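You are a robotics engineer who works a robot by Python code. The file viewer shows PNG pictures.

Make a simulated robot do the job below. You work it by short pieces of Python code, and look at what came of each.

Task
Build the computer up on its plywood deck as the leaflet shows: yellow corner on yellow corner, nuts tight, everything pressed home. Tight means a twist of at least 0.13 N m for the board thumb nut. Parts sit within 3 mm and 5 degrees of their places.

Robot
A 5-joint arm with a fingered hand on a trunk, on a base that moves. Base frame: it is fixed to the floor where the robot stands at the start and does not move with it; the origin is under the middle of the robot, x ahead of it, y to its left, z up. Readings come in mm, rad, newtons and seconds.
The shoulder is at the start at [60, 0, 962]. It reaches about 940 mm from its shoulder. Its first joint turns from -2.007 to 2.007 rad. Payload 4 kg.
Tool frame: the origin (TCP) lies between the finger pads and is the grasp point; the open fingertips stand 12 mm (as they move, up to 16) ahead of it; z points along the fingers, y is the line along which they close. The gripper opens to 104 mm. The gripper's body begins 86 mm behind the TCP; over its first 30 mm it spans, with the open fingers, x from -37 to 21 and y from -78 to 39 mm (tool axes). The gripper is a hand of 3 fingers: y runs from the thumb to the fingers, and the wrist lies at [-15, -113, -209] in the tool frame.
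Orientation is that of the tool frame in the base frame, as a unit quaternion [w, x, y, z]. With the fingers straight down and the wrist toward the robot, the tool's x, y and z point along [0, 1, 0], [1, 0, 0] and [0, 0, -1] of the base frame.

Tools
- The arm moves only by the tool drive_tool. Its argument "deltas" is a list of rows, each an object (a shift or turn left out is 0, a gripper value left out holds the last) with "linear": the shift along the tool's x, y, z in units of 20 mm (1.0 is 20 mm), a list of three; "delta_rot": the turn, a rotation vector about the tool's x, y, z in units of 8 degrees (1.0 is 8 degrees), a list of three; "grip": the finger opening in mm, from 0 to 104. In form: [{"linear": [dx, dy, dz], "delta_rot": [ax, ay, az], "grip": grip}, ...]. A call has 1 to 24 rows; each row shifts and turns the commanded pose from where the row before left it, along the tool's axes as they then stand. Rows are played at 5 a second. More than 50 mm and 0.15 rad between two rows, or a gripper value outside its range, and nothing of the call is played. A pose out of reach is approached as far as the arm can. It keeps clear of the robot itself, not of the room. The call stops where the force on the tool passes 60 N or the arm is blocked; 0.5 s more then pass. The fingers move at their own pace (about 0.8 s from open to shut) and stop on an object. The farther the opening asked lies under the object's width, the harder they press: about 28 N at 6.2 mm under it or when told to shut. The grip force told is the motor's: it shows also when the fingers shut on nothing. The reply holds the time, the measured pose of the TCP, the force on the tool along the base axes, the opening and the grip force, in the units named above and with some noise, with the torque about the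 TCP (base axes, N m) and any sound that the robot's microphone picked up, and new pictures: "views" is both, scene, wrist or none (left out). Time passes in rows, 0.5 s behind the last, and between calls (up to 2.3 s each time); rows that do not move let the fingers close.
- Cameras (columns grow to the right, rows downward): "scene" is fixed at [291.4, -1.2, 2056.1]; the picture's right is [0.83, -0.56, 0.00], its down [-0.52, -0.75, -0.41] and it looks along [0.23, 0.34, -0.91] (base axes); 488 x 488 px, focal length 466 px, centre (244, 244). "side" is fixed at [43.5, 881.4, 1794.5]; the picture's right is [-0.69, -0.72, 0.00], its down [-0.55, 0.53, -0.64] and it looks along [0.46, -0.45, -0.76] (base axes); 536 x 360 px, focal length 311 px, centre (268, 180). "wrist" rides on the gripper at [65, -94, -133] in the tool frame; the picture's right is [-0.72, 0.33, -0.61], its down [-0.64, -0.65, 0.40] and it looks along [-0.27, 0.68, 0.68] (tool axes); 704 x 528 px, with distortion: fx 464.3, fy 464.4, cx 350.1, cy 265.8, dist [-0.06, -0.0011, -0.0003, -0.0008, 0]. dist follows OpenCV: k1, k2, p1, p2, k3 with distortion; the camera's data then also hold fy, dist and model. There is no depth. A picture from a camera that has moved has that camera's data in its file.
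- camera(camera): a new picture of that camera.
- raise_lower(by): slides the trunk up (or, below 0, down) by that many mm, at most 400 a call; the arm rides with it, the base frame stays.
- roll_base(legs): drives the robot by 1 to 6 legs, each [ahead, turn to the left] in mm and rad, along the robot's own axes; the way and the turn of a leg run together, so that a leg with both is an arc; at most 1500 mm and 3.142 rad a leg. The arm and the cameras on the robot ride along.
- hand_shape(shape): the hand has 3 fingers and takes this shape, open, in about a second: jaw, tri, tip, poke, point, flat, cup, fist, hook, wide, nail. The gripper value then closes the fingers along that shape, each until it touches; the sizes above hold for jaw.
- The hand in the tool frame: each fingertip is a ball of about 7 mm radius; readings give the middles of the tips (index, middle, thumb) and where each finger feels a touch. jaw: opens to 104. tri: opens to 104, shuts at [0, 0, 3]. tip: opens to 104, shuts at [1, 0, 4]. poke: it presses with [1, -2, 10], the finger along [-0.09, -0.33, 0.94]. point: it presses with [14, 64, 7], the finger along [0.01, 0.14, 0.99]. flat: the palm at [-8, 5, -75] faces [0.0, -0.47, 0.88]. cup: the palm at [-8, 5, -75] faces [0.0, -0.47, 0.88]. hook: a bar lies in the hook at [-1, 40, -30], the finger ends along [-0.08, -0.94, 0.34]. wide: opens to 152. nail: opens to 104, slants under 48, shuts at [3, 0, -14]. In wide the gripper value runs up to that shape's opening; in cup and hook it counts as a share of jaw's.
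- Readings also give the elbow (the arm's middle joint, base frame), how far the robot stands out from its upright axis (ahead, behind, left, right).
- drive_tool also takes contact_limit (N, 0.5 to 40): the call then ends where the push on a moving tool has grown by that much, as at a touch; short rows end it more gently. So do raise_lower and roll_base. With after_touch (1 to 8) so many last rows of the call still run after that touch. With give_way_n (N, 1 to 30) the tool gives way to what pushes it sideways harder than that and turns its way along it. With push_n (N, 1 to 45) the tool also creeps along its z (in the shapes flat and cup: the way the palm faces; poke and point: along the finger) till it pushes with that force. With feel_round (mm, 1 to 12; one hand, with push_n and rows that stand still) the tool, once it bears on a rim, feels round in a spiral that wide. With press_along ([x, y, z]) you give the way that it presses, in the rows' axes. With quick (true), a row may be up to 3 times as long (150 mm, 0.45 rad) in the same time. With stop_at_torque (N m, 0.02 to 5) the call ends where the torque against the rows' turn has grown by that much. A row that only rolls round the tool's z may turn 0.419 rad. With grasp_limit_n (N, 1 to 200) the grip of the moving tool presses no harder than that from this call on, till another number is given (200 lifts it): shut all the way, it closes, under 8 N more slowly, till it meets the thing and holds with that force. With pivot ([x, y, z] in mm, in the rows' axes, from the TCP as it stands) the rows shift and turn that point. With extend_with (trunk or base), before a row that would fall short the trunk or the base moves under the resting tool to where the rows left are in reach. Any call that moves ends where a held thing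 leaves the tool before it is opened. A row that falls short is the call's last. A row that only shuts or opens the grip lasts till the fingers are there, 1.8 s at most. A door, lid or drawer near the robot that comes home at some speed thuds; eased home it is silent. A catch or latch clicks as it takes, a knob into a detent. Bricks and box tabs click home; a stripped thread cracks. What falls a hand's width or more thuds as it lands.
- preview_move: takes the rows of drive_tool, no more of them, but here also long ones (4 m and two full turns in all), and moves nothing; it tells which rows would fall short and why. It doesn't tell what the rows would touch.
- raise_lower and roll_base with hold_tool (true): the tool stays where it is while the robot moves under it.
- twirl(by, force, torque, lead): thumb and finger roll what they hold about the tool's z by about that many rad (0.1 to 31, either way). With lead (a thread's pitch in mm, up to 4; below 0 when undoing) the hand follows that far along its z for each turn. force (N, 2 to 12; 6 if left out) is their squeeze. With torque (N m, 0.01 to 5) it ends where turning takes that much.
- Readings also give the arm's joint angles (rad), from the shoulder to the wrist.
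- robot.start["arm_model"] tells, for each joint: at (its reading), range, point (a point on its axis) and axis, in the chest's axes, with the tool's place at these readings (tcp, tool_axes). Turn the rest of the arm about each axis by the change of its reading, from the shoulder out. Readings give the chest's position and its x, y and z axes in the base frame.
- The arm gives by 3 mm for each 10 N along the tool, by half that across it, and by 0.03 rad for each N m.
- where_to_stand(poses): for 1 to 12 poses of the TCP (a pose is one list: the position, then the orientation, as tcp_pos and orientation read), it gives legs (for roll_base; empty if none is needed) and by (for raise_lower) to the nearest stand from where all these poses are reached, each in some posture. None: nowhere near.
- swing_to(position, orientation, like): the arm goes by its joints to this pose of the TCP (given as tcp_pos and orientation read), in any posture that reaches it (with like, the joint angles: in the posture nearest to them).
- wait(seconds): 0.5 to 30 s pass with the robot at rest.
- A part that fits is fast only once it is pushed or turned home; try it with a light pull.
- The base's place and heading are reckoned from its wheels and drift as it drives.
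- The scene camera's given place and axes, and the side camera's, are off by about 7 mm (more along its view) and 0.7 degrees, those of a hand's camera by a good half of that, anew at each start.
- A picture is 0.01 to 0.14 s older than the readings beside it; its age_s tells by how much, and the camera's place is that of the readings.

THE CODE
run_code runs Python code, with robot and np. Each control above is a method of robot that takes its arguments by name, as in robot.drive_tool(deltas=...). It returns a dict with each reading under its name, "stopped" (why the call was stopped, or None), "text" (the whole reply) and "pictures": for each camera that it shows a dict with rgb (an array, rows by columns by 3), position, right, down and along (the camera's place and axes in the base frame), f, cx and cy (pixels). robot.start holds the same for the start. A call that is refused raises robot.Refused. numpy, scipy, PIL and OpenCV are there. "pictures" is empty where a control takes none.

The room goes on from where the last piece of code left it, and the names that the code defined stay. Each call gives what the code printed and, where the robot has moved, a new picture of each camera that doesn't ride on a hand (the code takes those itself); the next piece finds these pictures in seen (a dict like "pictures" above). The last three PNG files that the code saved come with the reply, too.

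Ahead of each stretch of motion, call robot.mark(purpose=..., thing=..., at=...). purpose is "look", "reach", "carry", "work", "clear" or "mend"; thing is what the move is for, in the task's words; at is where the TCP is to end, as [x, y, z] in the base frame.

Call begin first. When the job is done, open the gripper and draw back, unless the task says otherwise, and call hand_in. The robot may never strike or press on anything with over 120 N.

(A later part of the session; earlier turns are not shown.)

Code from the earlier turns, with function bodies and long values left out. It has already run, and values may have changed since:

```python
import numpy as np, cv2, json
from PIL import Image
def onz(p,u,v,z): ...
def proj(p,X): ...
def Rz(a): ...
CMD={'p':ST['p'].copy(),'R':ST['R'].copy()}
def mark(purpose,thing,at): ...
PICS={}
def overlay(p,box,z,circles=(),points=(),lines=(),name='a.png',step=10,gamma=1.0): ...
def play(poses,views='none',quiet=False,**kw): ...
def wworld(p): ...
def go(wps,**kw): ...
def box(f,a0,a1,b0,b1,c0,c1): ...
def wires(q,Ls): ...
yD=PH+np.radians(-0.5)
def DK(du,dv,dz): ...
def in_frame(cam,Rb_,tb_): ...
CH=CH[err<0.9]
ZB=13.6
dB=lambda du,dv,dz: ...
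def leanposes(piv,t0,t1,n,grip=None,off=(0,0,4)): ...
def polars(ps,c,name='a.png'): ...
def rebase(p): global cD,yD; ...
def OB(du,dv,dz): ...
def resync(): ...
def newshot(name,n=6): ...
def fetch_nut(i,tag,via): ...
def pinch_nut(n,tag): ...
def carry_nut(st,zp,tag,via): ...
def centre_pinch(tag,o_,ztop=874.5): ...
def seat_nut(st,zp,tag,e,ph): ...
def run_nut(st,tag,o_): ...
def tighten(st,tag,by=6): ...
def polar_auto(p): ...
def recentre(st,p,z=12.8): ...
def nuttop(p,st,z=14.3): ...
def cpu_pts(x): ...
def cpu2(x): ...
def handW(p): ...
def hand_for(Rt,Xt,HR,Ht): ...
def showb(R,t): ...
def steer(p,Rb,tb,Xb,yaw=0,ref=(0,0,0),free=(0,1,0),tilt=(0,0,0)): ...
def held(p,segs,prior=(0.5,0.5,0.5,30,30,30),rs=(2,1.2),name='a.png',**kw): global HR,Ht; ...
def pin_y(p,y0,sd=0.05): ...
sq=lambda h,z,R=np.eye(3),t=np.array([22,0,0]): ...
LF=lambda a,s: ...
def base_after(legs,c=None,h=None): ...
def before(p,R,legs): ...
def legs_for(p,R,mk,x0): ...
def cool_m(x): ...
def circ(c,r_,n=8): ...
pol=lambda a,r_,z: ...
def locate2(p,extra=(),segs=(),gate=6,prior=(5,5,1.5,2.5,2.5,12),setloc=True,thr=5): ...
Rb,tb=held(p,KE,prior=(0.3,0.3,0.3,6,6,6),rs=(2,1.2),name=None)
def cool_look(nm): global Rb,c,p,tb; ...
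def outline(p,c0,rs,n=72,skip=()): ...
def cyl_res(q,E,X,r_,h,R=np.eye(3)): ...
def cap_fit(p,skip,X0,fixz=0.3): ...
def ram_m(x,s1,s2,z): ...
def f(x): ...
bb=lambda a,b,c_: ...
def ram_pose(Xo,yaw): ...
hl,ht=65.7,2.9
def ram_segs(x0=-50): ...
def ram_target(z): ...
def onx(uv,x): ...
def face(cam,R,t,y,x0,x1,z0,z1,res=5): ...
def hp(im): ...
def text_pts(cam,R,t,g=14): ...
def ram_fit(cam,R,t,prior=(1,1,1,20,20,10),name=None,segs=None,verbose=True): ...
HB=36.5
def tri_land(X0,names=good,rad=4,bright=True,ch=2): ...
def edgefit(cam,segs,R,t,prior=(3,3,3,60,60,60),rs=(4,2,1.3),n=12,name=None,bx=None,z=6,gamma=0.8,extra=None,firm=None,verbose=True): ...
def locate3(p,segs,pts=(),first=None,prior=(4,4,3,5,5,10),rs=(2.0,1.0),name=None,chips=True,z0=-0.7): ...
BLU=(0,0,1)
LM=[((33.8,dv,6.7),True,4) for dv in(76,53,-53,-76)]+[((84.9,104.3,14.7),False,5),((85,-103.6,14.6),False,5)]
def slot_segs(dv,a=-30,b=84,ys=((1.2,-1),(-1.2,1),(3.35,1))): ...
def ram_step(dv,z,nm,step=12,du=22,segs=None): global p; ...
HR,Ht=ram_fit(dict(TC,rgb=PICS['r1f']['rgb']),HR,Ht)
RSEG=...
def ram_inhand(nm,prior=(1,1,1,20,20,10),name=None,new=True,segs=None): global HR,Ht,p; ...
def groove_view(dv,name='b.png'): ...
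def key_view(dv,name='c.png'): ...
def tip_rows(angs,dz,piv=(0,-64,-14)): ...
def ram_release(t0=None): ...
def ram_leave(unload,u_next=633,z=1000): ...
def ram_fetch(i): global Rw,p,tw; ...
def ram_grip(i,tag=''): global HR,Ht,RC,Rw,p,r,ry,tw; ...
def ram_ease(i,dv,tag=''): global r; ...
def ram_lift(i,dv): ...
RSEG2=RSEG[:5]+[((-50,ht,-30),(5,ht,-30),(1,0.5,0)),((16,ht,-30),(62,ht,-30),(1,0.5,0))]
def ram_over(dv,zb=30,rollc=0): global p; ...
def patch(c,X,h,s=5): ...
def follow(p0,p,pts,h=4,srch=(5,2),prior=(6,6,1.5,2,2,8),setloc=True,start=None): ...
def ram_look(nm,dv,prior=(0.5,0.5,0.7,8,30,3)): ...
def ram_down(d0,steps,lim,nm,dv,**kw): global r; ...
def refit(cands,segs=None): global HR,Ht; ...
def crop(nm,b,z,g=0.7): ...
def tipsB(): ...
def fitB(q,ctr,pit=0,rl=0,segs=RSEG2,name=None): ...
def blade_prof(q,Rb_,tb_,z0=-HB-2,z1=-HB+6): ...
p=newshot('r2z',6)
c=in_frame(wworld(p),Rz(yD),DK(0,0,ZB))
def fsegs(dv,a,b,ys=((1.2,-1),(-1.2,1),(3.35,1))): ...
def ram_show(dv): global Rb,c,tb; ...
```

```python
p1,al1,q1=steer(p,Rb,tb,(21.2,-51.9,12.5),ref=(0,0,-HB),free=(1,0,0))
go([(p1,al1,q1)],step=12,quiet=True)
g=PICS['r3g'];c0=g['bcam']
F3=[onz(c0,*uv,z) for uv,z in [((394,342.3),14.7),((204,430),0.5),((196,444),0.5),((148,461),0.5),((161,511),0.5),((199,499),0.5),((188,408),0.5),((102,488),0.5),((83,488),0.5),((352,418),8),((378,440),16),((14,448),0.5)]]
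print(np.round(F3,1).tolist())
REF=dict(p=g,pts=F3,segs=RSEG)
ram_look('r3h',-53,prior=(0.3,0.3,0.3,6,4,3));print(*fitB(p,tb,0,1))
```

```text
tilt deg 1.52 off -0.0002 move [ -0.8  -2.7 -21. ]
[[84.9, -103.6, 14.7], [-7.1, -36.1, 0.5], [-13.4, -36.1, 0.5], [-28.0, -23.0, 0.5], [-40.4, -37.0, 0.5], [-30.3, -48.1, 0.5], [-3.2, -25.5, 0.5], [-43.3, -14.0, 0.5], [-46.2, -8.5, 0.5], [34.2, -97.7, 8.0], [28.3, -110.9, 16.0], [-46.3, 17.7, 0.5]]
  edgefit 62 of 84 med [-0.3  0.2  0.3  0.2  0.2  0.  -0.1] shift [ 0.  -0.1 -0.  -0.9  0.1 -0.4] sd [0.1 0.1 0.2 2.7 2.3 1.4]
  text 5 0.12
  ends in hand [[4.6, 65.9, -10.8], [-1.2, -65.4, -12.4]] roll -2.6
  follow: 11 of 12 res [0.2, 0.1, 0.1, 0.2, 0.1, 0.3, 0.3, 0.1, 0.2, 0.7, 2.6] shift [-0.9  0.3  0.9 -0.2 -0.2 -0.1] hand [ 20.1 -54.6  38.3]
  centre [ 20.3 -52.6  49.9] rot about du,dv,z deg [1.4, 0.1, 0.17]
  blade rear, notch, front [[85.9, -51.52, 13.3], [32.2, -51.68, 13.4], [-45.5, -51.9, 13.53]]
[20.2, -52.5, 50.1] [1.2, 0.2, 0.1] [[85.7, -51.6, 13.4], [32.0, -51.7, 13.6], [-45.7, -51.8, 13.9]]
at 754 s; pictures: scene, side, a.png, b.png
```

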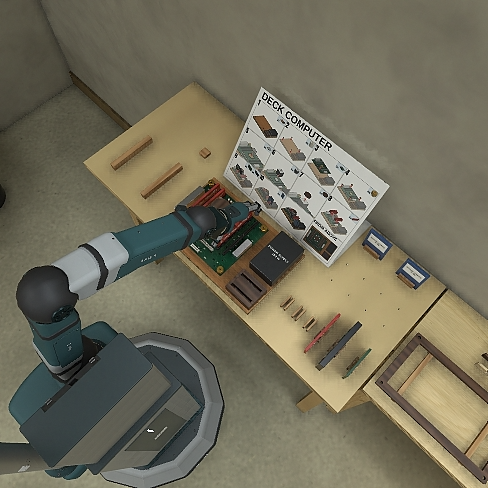

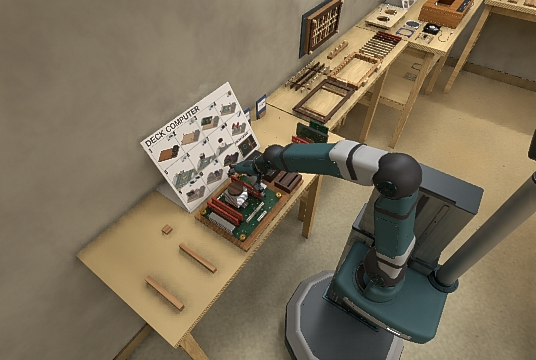

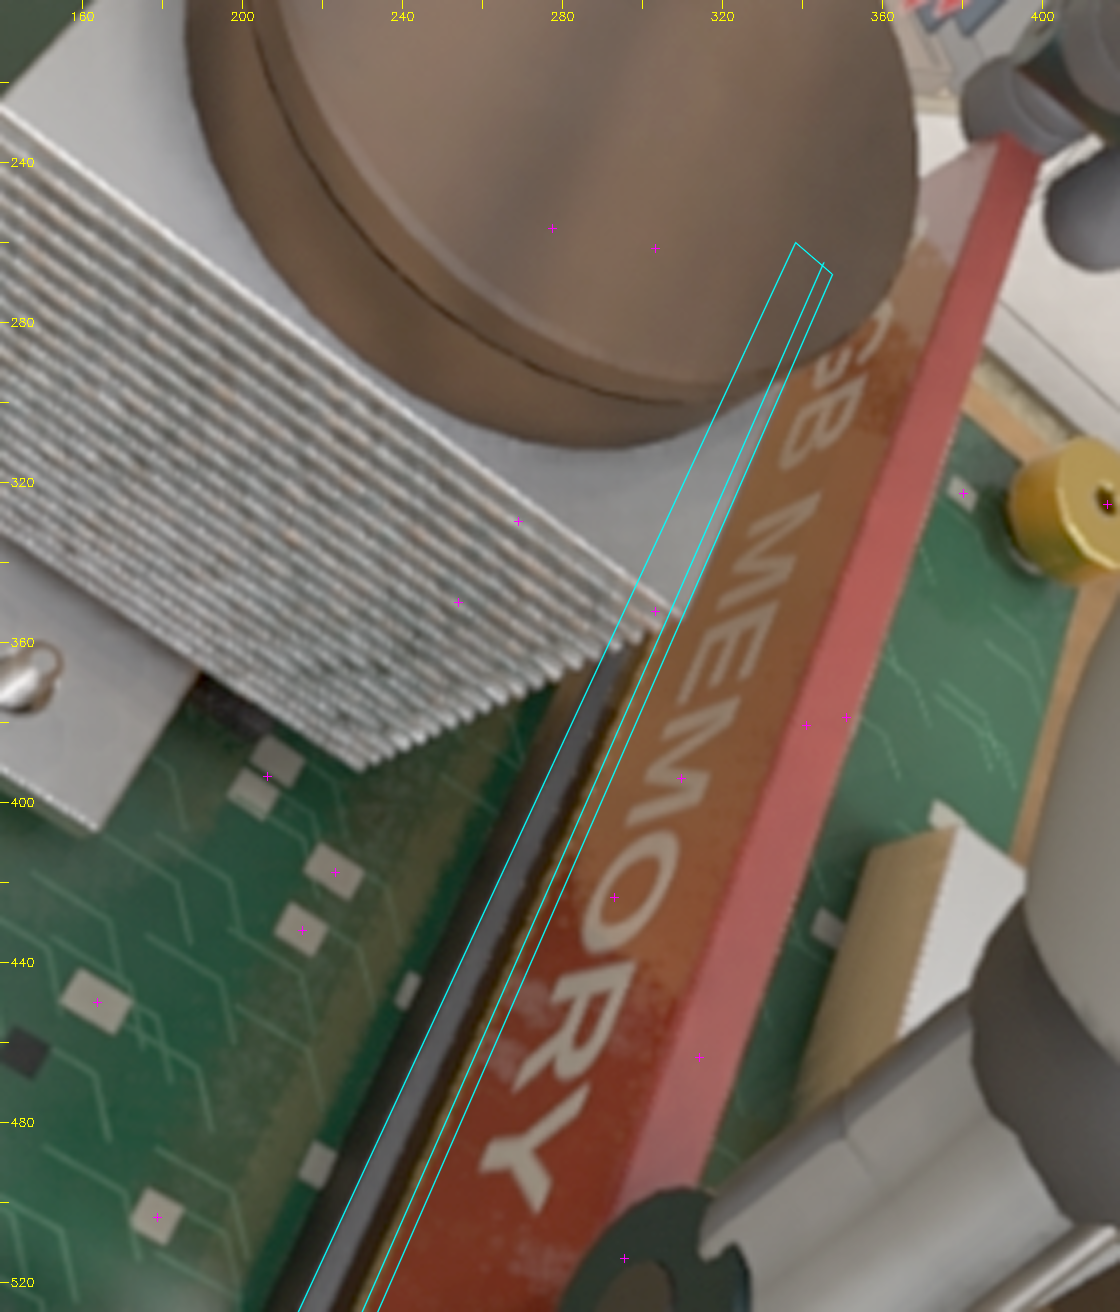

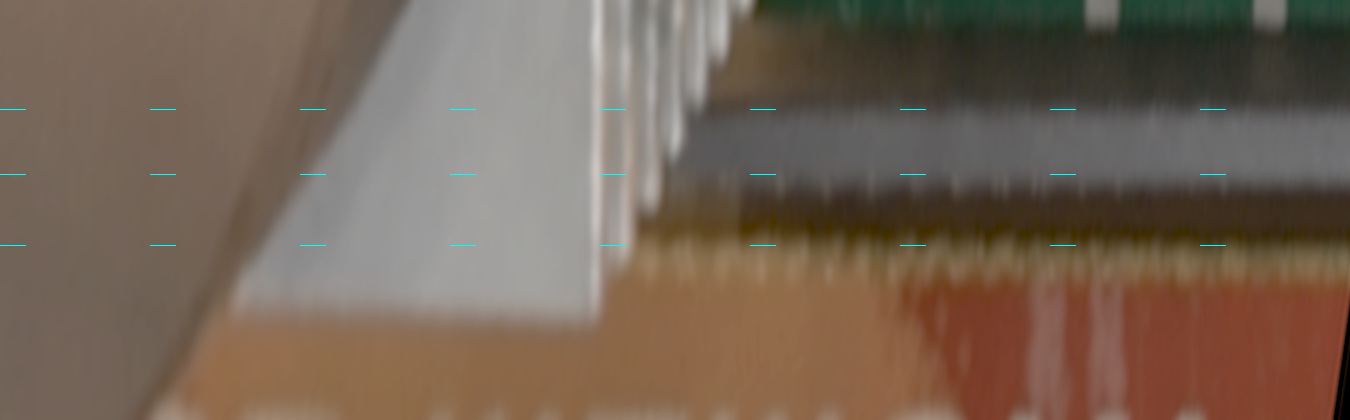

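```python
mark('work','memory stick',OB(21,-55,30))
REF['segs']=RSEG2[:4]+RSEG2[5:6]
ram_down((0.9,-0.4,-1.5),[1.2]*6,3,'r3i',-53);print(*fitB(p,tb,0,1))
```

```text
time_s=755.8 | stopped=stopped in row 6: the force on the tool changed by as much as was asked; the commanded pose now lies on the row's line, as far along as the tool got | force=[0.1, -0.1, 1.4] | moment=[-0.03, -0.06, 0.02] | finger_gap=132.5 | grip_force=6.8 | tcpT [676.6 322.5 928.6]
   > touch: [[5.8, 67.8, -10.2], -, [-0.2, -64.8, -10.9]]
   > stopped in row 6: the force on the tool changed by as much as was asked; the commanded pose now lies on the row's line, as far along as the tool got
   off cmd [0.2 0.2 0. ] [-0.006, 0.005, 0.004]
  edgefit 57 of 60 med [-0.1  0.2  0.7  0.3  0.6] shift [ 0.  -0.  -0.   0.7 -0.3  0.3] sd [0.2 0.2 0.3 4.5 5.1 2.3]
  text 3 0.18
  ends in hand [[4.5, 65.9, -11.3], [-0.9, -65.4, -12.0]] roll -1.7
  follow: 11 of 12 res [0.2, 0.2, 0.1, 0.1, 0.1, 0.4, 0.3, 0.2, 0.2, 0.8, 0.7] shift [ 1.   0.4  0.3 -0.2 -0.4 -0.4] hand [ 21.9 -54.1  33.6]
  centre [ 22.1 -52.   45.2] rot about du,dv,z deg [0.38, -0.28, 0.01]
  blade rear, notch, front [[88.02, -51.71, 9.01], [34.32, -51.72, 8.75], [-43.38, -51.74, 8.38]]
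[22.1, -51.9, 45.4] [0.2, 0.3, -0.3] [[87.7, -52.0, 8.6], [34.0, -51.7, 8.8], [-43.7, -51.4, 9.2]]
at 756 s; pictures: scene, side, a.png, b.png
```

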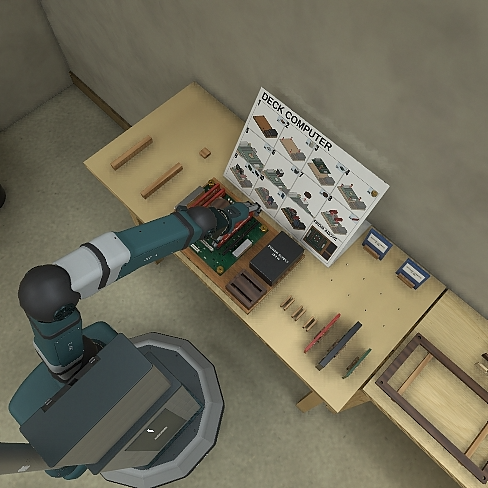

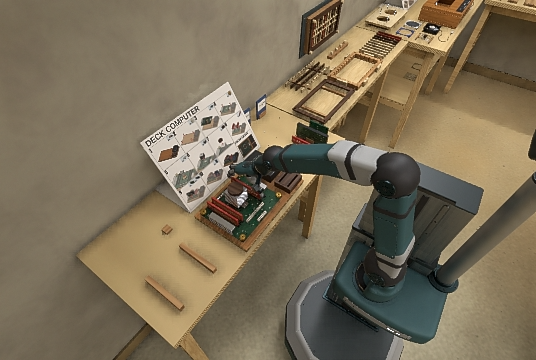

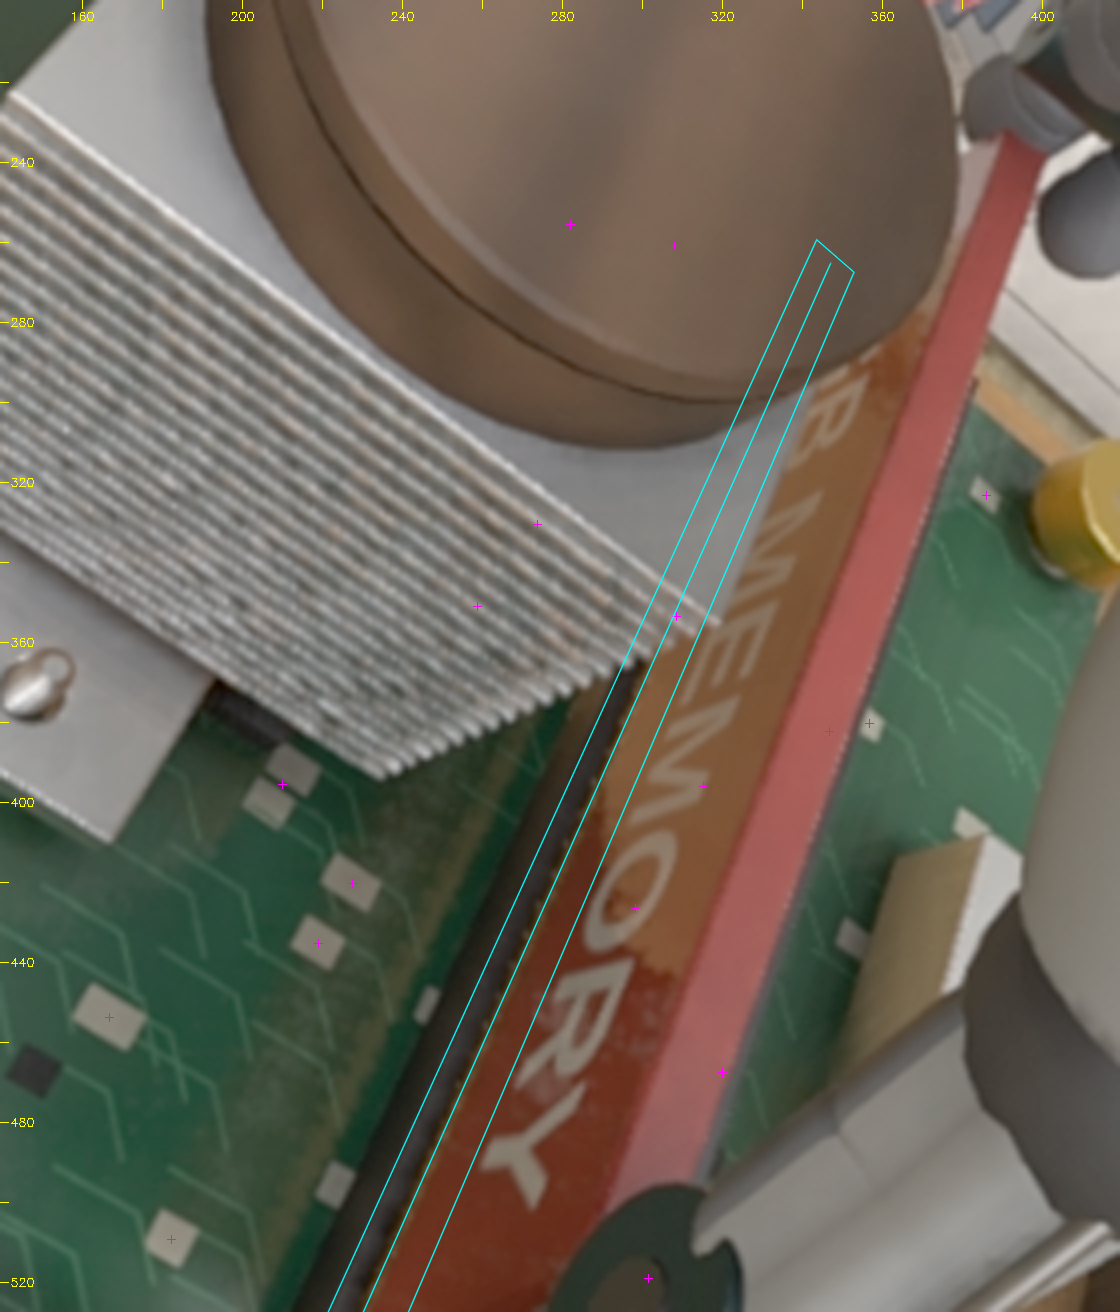

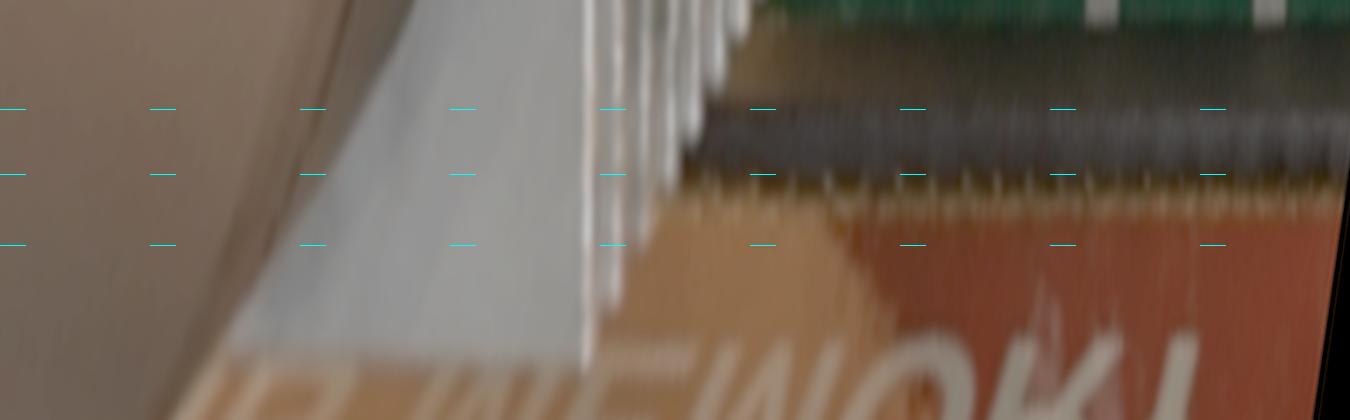

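```python
p1=CMD['p'].copy();P=[]
for d in[(-0.6,0,0.3),(-0.6,0,0),(0,0,-0.8),(0,0,-0.9),(0,0,-0.9),(0,0,-0.9)]: p1=p1+dB(*d);P.append((p1.copy(),CMD['R'],None))
r=play(P,contact_limit=3.5);ram_look('r3j',-53)
```

```text
time_s=757.9 | stopped=stopped in row 6: the force on the tool changed by as much as was asked; the commanded pose now lies on the row's line, as far along as the tool got | force=[0.5, 0.6, 0.6] | moment=[0.02, -0.03, -0.06] | finger_gap=132.0 | grip_force=7.0 | tcpT [676.6 323.  928.2]
   > touch: [[5.3, 68.1, -11.1], -, [-0.4, -64.5, -10.8]]
   > stopped in row 6: the force on the tool changed by as much as was asked; the commanded pose now lies on the row's line, as far along as the tool got
   off cmd [1.3 0.8 0. ] [-0.005, 0.004, 0.004]
  edgefit 57 of 60 med [-0.1  0.1  0.4  0.2  0.7] shift [ 0.1 -0.1 -0.2 -0.7 -2.   0.2] sd [0.2 0.2 0.3 4.5 5.6 2.3]
  text 3 0.23
  ends in hand [[4.6, 65.7, -11.1], [-0.6, -65.6, -12.3]] roll -0.7
  follow: 11 of 12 res [0.5, 0.1, 0.2, 0.2, 0.1, 0.3, 0.3, 0.1, 0.2, 0.6, 2.6] shift [ 0.3  0.2  0.5 -0.2 -0.2  0.4] hand [ 21.8 -53.6  33.4]
  centre [ 21.8 -51.3  45. ] rot about du,dv,z deg [-0.53, -0.16, -0.03]
  blade rear, notch, front [[87.6, -51.7, 8.73], [33.9, -51.67, 8.58], [-43.8, -51.63, 8.35]]
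at 758 s; pictures: scene, side, a.png, b.png
```

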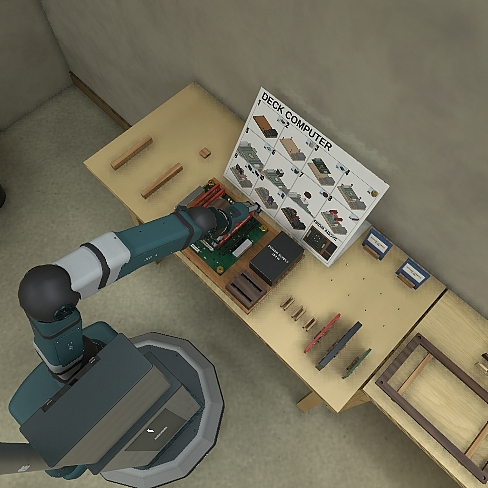

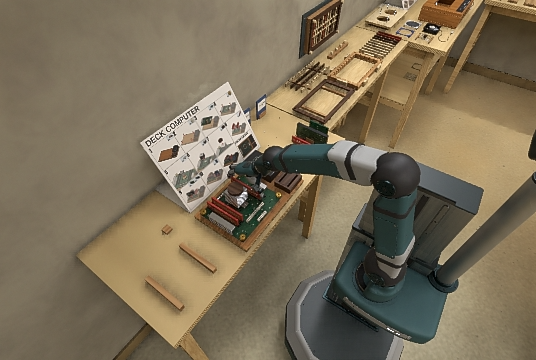

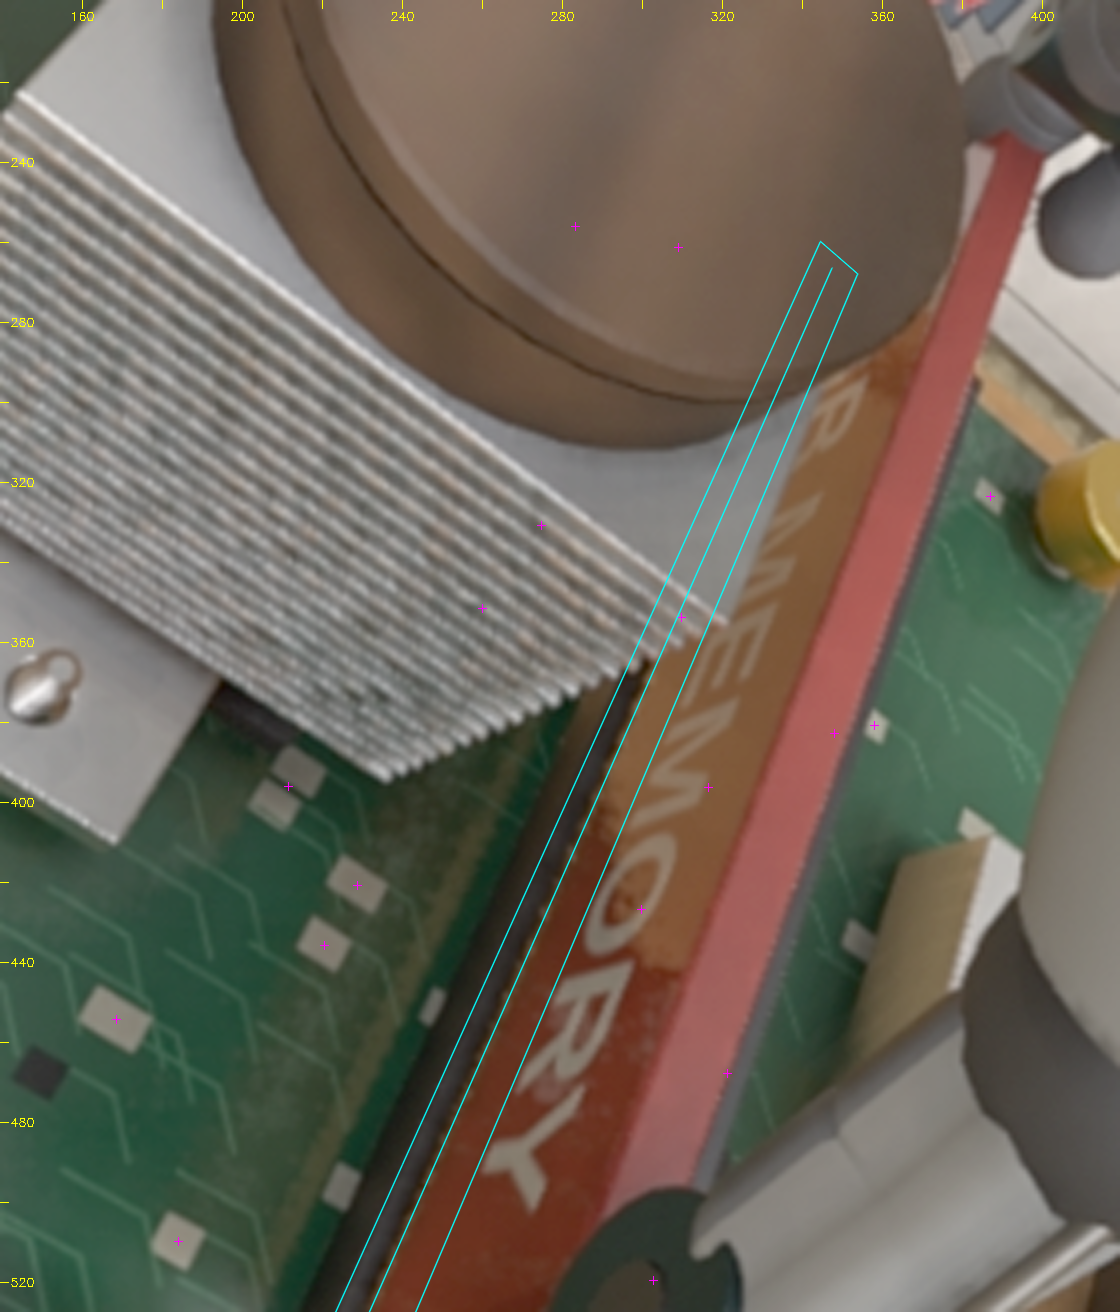

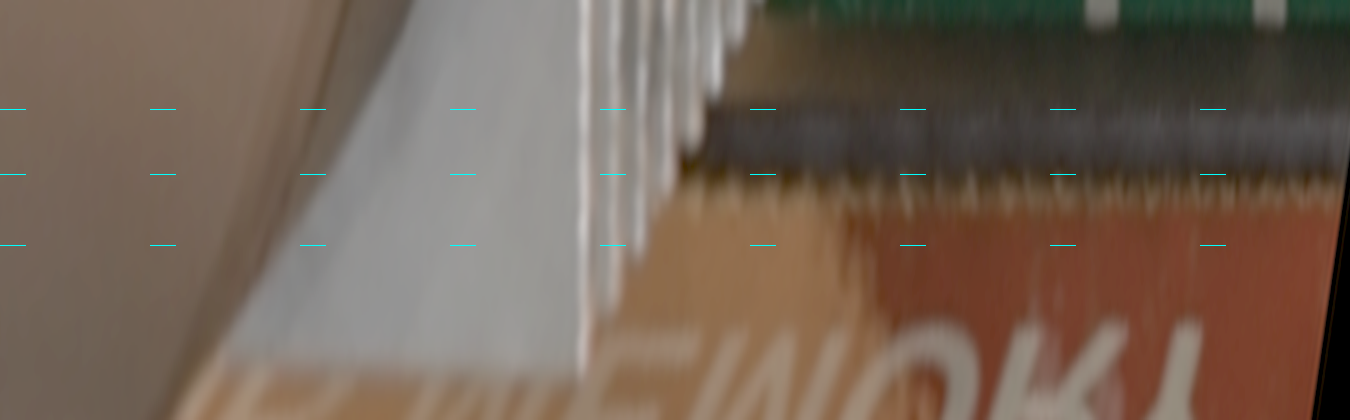

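```python
p1=CMD['p'].copy();P=[]
for d in[(-0.6,-0.2,0.2),(-0.5,-0.2,0),(0,0,-1),(-0.1,0,-1),(-0.1,0,-1),(-0.1,0,-1)]: p1=p1+dB(*d);P.append((p1.copy(),CMD['R'],None))
r=play(P,contact_limit=9,grasp_limit_n=10);ram_look('r3k',-53)
```

```text
time_s=759.4 | stopped=None | force=[1.3, 0.6, 7.5] | moment=[0.02, -0.01, -0.08] | finger_gap=130.4 | grip_force=9.9 | tcpT [675.4 324.1 926.6]
   > touch: [[6.2, 69.4, -10.3], -, [0.3, -64.0, -12.6]]
   off cmd [1.3 2.3 2.2] [-0.002, 0.001, 0.004]
  edgefit 57 of 60 med [-0.1 -0.1  0.4  0.2  0.9] shift [-0.   0.1  0.   2.5  0.3  0.8] sd [0.2 0.2 0.3 4.5 5.4 2.3]
  text 3 0.14
  ends in hand [[4.5, 66.6, -11.4], [-0.4, -64.7, -13.4]] roll -0.3
  follow: 11 of 12 res [0.3, 0.1, 0.1, 0.2, 0.1, 0.4, 0.2, 0.1, 0.2, 0.9, 6.3] shift [-0.3 -1.8  0.9 -0.1 -0.  -0.8] hand [ 20.7 -53.6  32. ]
  centre [ 21.6 -51.4  44.4] rot about du,dv,z deg [-0.79, -0.02, -0.23]
  blade rear, notch, front [[87.33, -52.16, 7.9], [33.64, -51.94, 7.88], [-44.06, -51.62, 7.85]]
at 759 s; pictures: scene, side, a.png, b.png
```

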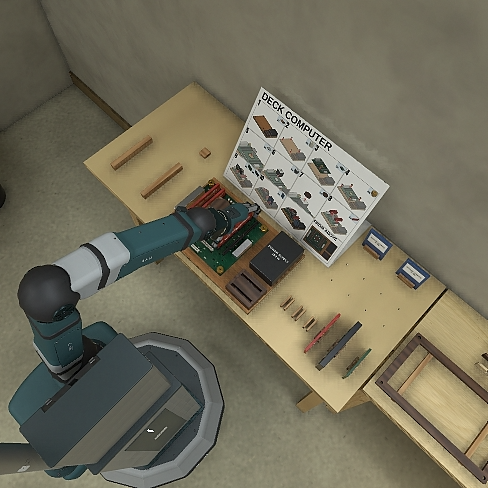

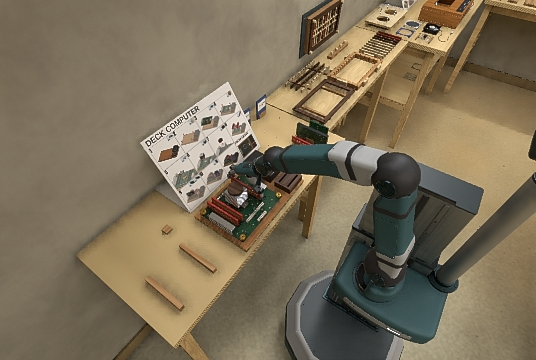

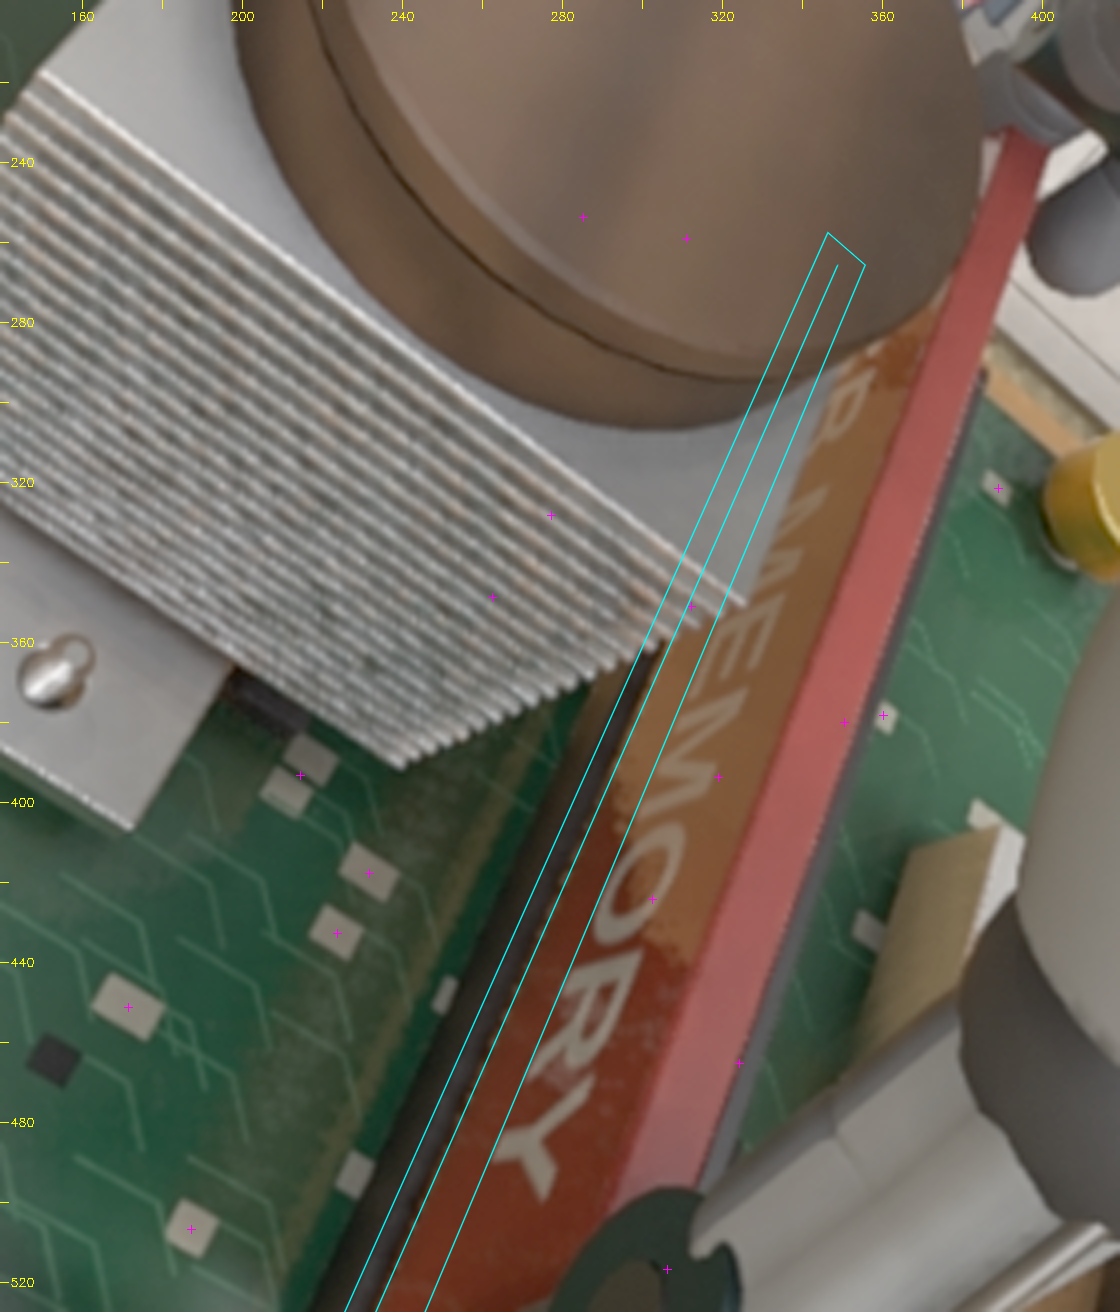

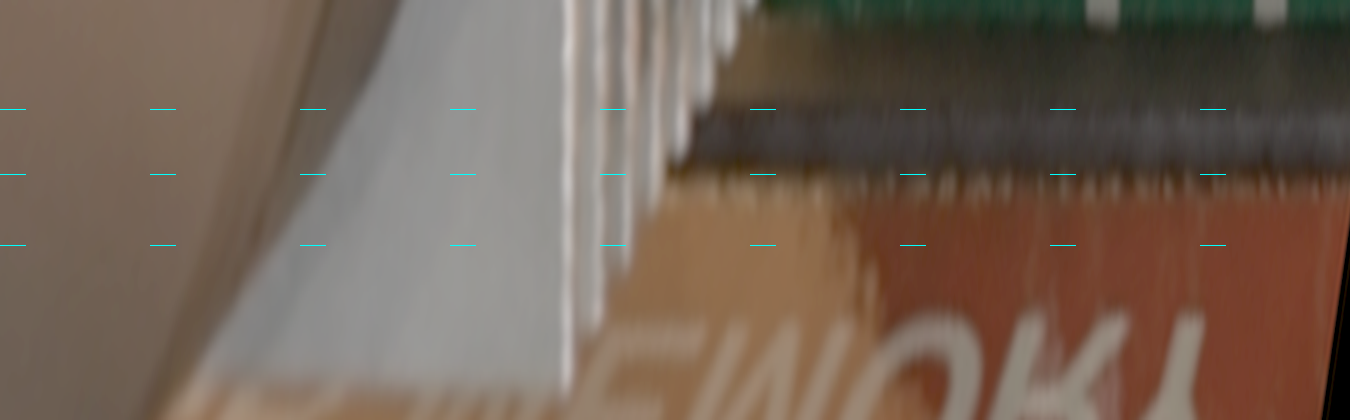

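```python
p1=CMD['p'].copy();P=[]
for d in[(-1.2,-0.3,0),(-0.6,0,-1.2),(-0.3,0,-1.3),(-0.2,0,-1.3),(-0.2,0,-1.3),(-0.2,0,-1.2),(-0.1,0,-1.2),(0,0,-1.2)]: p1=p1+dB(*d);P.append((p1.copy(),CMD['R'],None))
r=play(P,contact_limit=16,grasp_limit_n=20);ram_look('r3l',-53,prior=(1,1,1.5,10,30,4))
```

```text
time_s=761.3 | stopped=None | force=[0.5, 0.5, 15.2] | moment=[0.09, -0.25, -0.01] | finger_gap=128.3 | grip_force=19.8 | tcpT [673.3 323.5 923. ]
   > touch: [[5.6, 69.4, -12.4], -, [0.2, -62.2, -11.9]]
   off cmd [2.  2.1 7.3] [0.0, -0.009, 0.004]
  edgefit 53 of 60 med [-0.1 -0.1  0.2 -0.1  0.1] shift [-0.1  0.1  0.1  0.6 -0.2  0.2] sd [0.2 0.2 0.4 5.6 4.  2.9]
  text 3 0.11
  ends in hand [[4.6, 67.4, -13.3], [-0.1, -63.9, -14.4]] roll 0.8
  follow: 8 of 12 res [0.2, 0.1, 0.2, 0.2, 0.3, 0.1, 0.0, 0.1] shift [ 0.1  0.9  1.   0.1 -0.  -1.1] hand [ 18.6 -53.2  27.7]
  centre [ 20.1 -50.8  41.6] rot about du,dv,z deg [-1.83, -0.85, -0.43]
  blade rear, notch, front [[86.38, -52.4, 6.08], [32.69, -52.01, 5.28], [-45.0, -51.45, 4.12]]
at 761 s; pictures: scene, side, a.png, b.png
```

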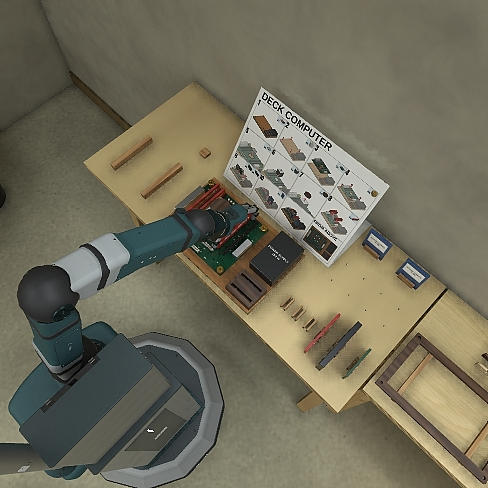

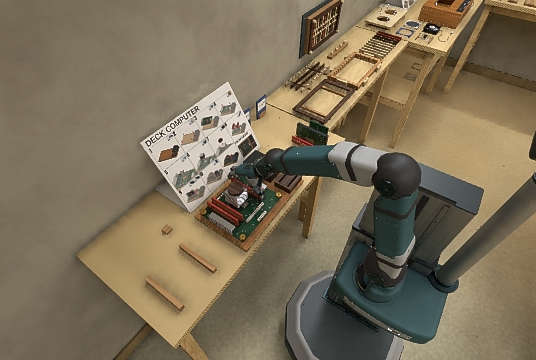

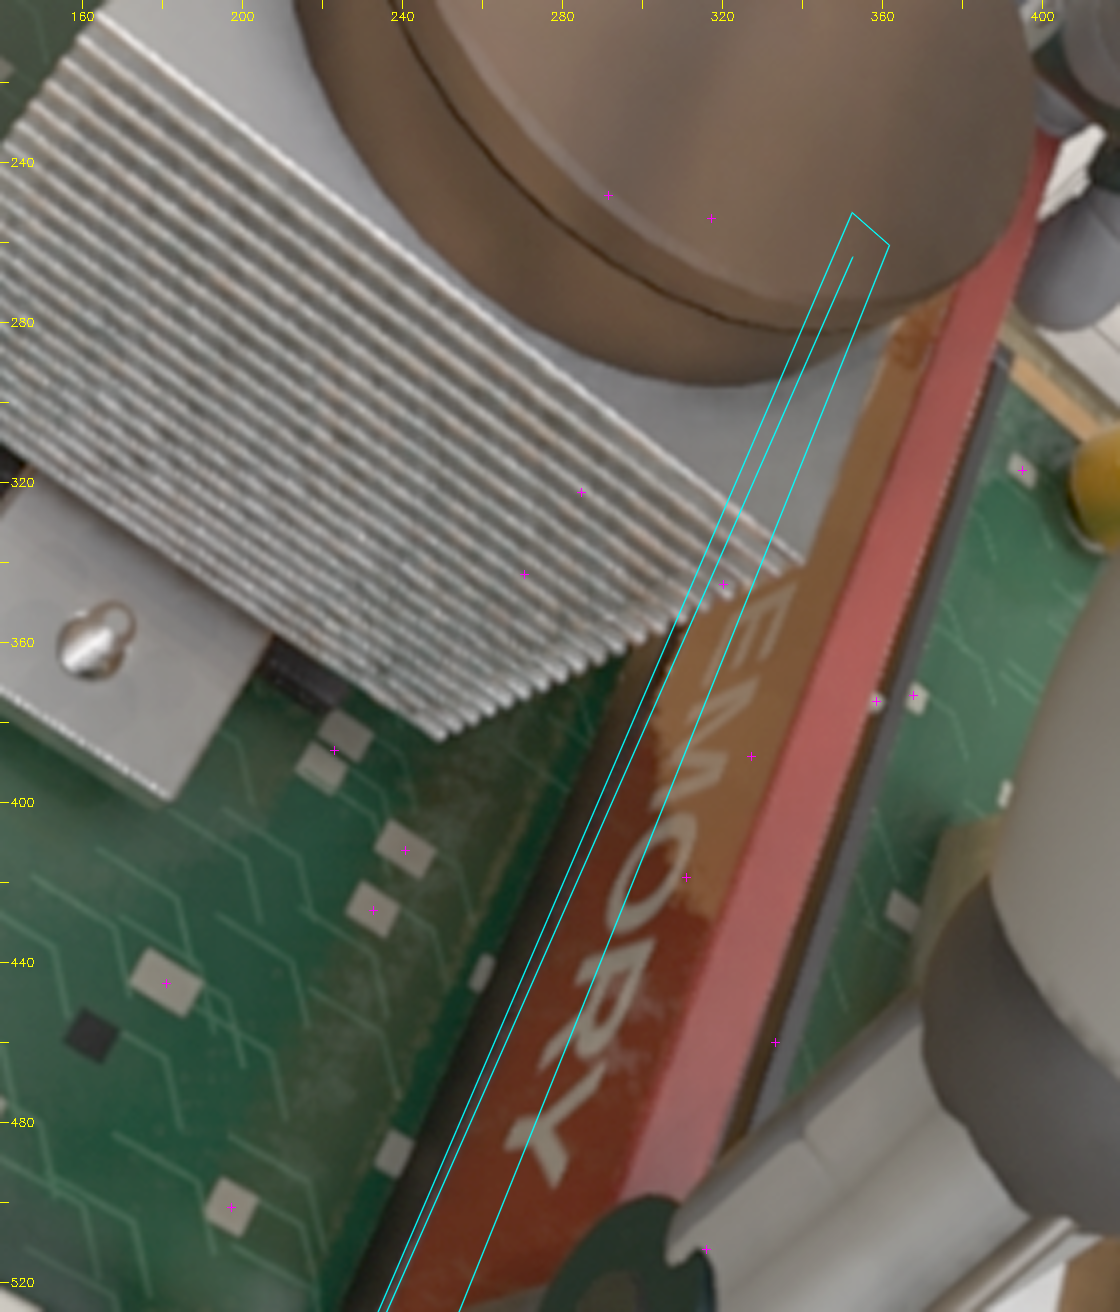

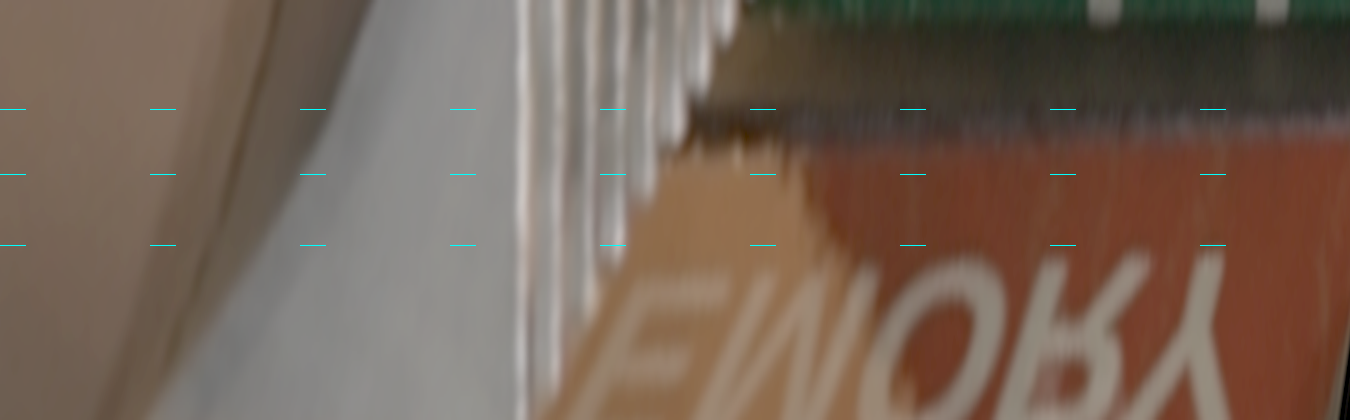

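```python
P=tip_rows([0.006]*6,[0.8]*6);P=[(a+dB(0,-0.25*min(i+1,4),0),b,c_) for i,(a,b,c_) in enumerate(P)]
r=play(P,contact_limit=12,grasp_limit_n=22);ram_look('r3m',-53,prior=(1,1,1.5,10,30,4))
```

```text
time_s=762.7 | stopped=None | force=[-0.4, 0.0, 19.7] | moment=[0.08, -0.19, -0.02] | finger_gap=128.9 | grip_force=22.4 | tcpT [674.1 322.5 919.8]
   > touch: [[6.1, 70.3, -14.8], -, [0.2, -62.0, -14.4]]
   > heard: snap
   off cmd [ 3.4  2.3 11.2] [-0.0, -0.009, 0.001]
  edgefit 55 of 60 med [ 0.  -0.   0.3  0.   0.4] shift [-0.   0.   0.1 -0.4 -0.9 -0.2] sd [0.2 0.2 0.4 5.5 4.6 2.9]
  text 3 0.12
  ends in hand [[4.5, 68.5, -15.1], [-0.2, -62.8, -16.0]] roll -0.9
  follow: 8 of 12 res [0.0, 0.1, 0.3, 0.1, 0.3, 0.2, 0.1, 0.1] shift [-0.5  0.2  0.3  0.1 -0.1 -0.1] hand [ 17.6 -54.1  23.8]
  centre [ 20.7 -51.9  39.3] rot about du,dv,z deg [-0.01, 0.97, -0.57]
  blade rear, notch, front [[85.78, -52.51, 1.69], [32.09, -51.98, 2.6], [-45.59, -51.21, 3.92]]
at 763 s; pictures: scene, side, a.png, b.png
```

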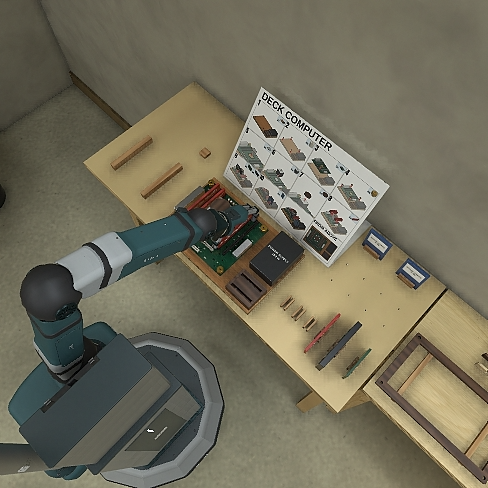

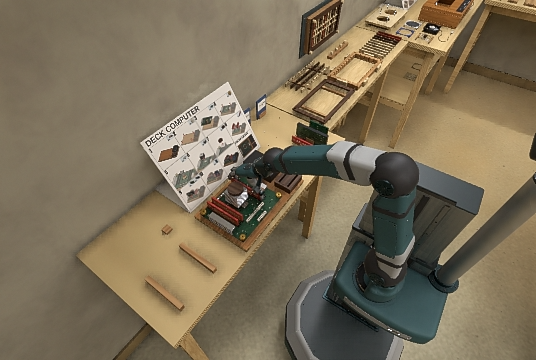

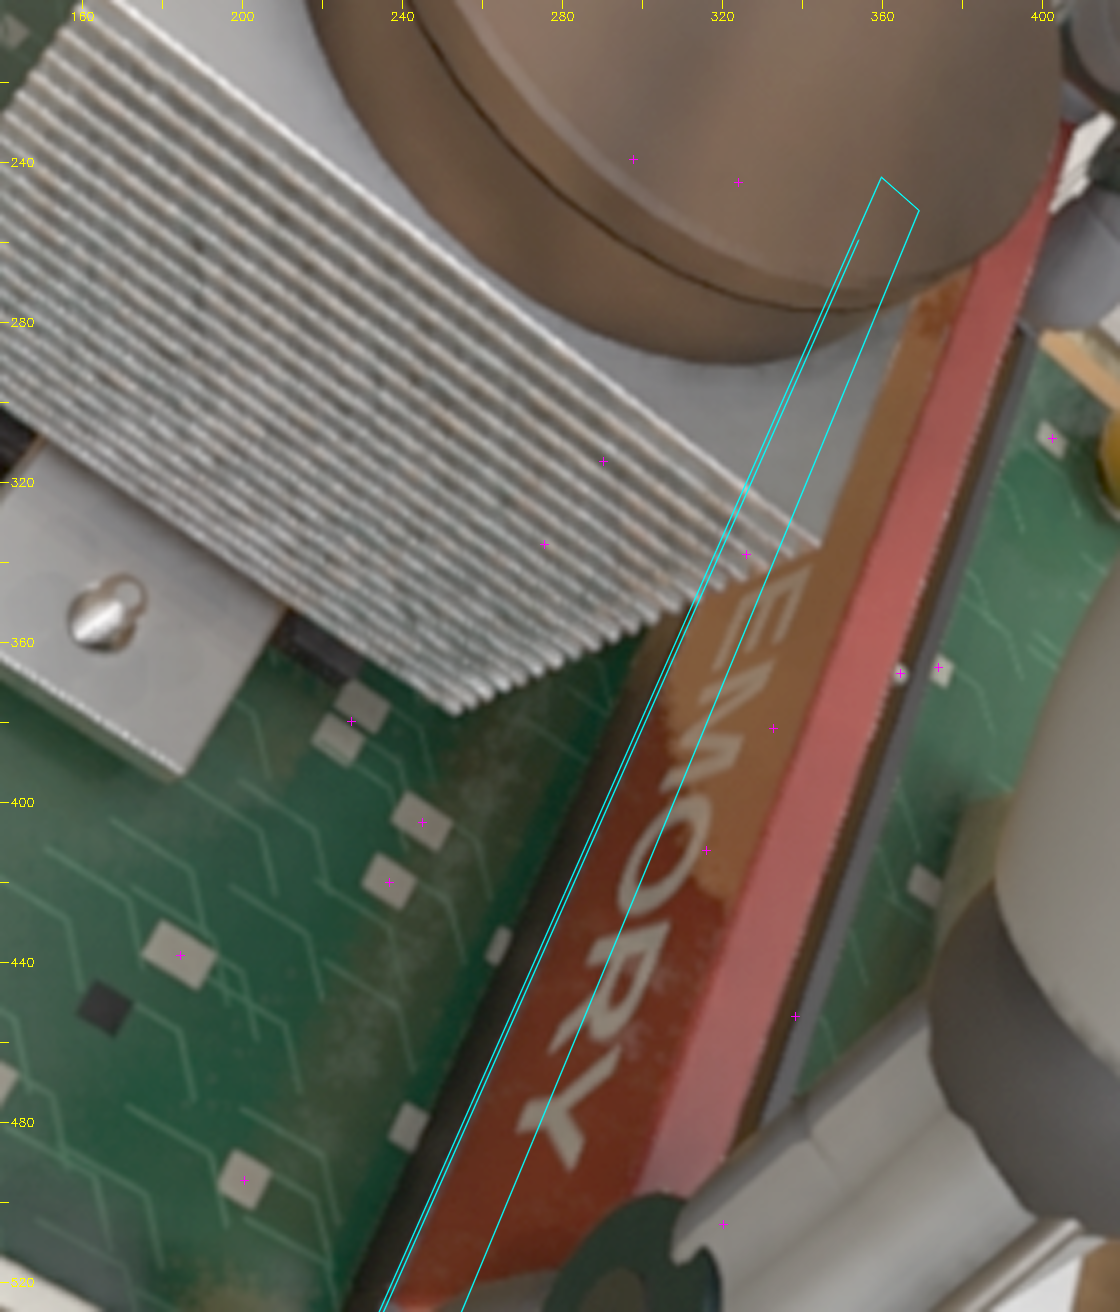

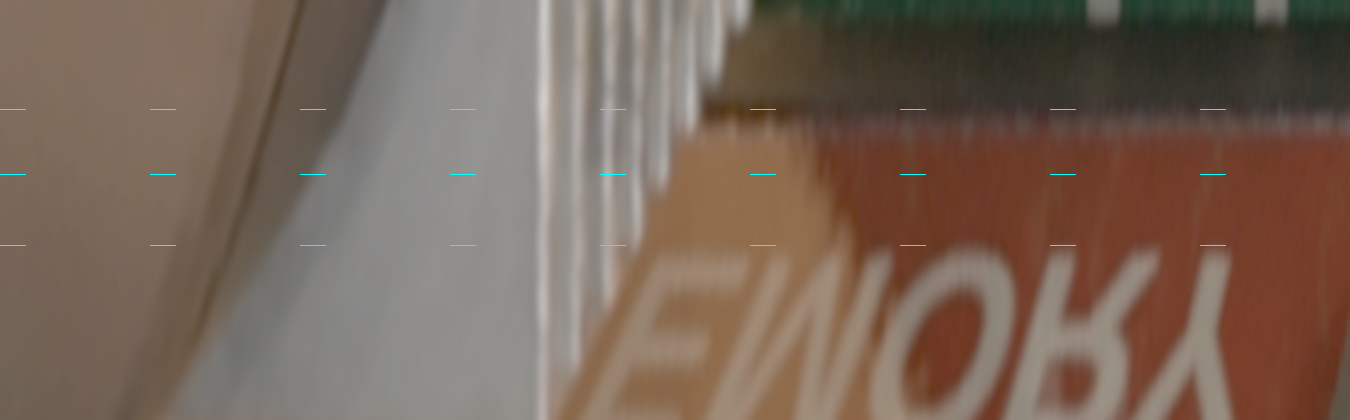

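```python
ram_leave(10)
ram_fetch(4)
```

```text
time_s=767.2 | stopped=None | force=[0.3, 0.7, -0.3] | moment=[-0.02, 0.01, -0.01] | finger_gap=149.7 | grip_force=0.0 | tcpT [635.1 -45.2 999.9]
   base [156.  -66.8  88.9] shoulder [157.2  -6.8 962.6] odo [168.3, -36.2, 1.734] stands [286.0, 286.0, 326.0, 575.0] off cmd [1.9 2.3 0.2] [-0.003, 0.006, 0.009]
 bias [2.5 0.2 0.1]
 coarse (np.float64(116.8140149147321), np.float64(-2.0), np.float64(-9.5))
  edgefit 96 of 96 med [-0.2  0.   0.  -0.1 -0.2  0.1  0.1  0.1] shift [ 0.5  0.2  0.   0.7 -0.  -6.5] sd [0.2 0.1 0.1 2.7 0.5 1. ]
  centre [631.  -24.7 897.3] rot about u,v,z deg [-1.11, -0.0, -0.37]
at 768 s; pictures: scene, side, a.png
```

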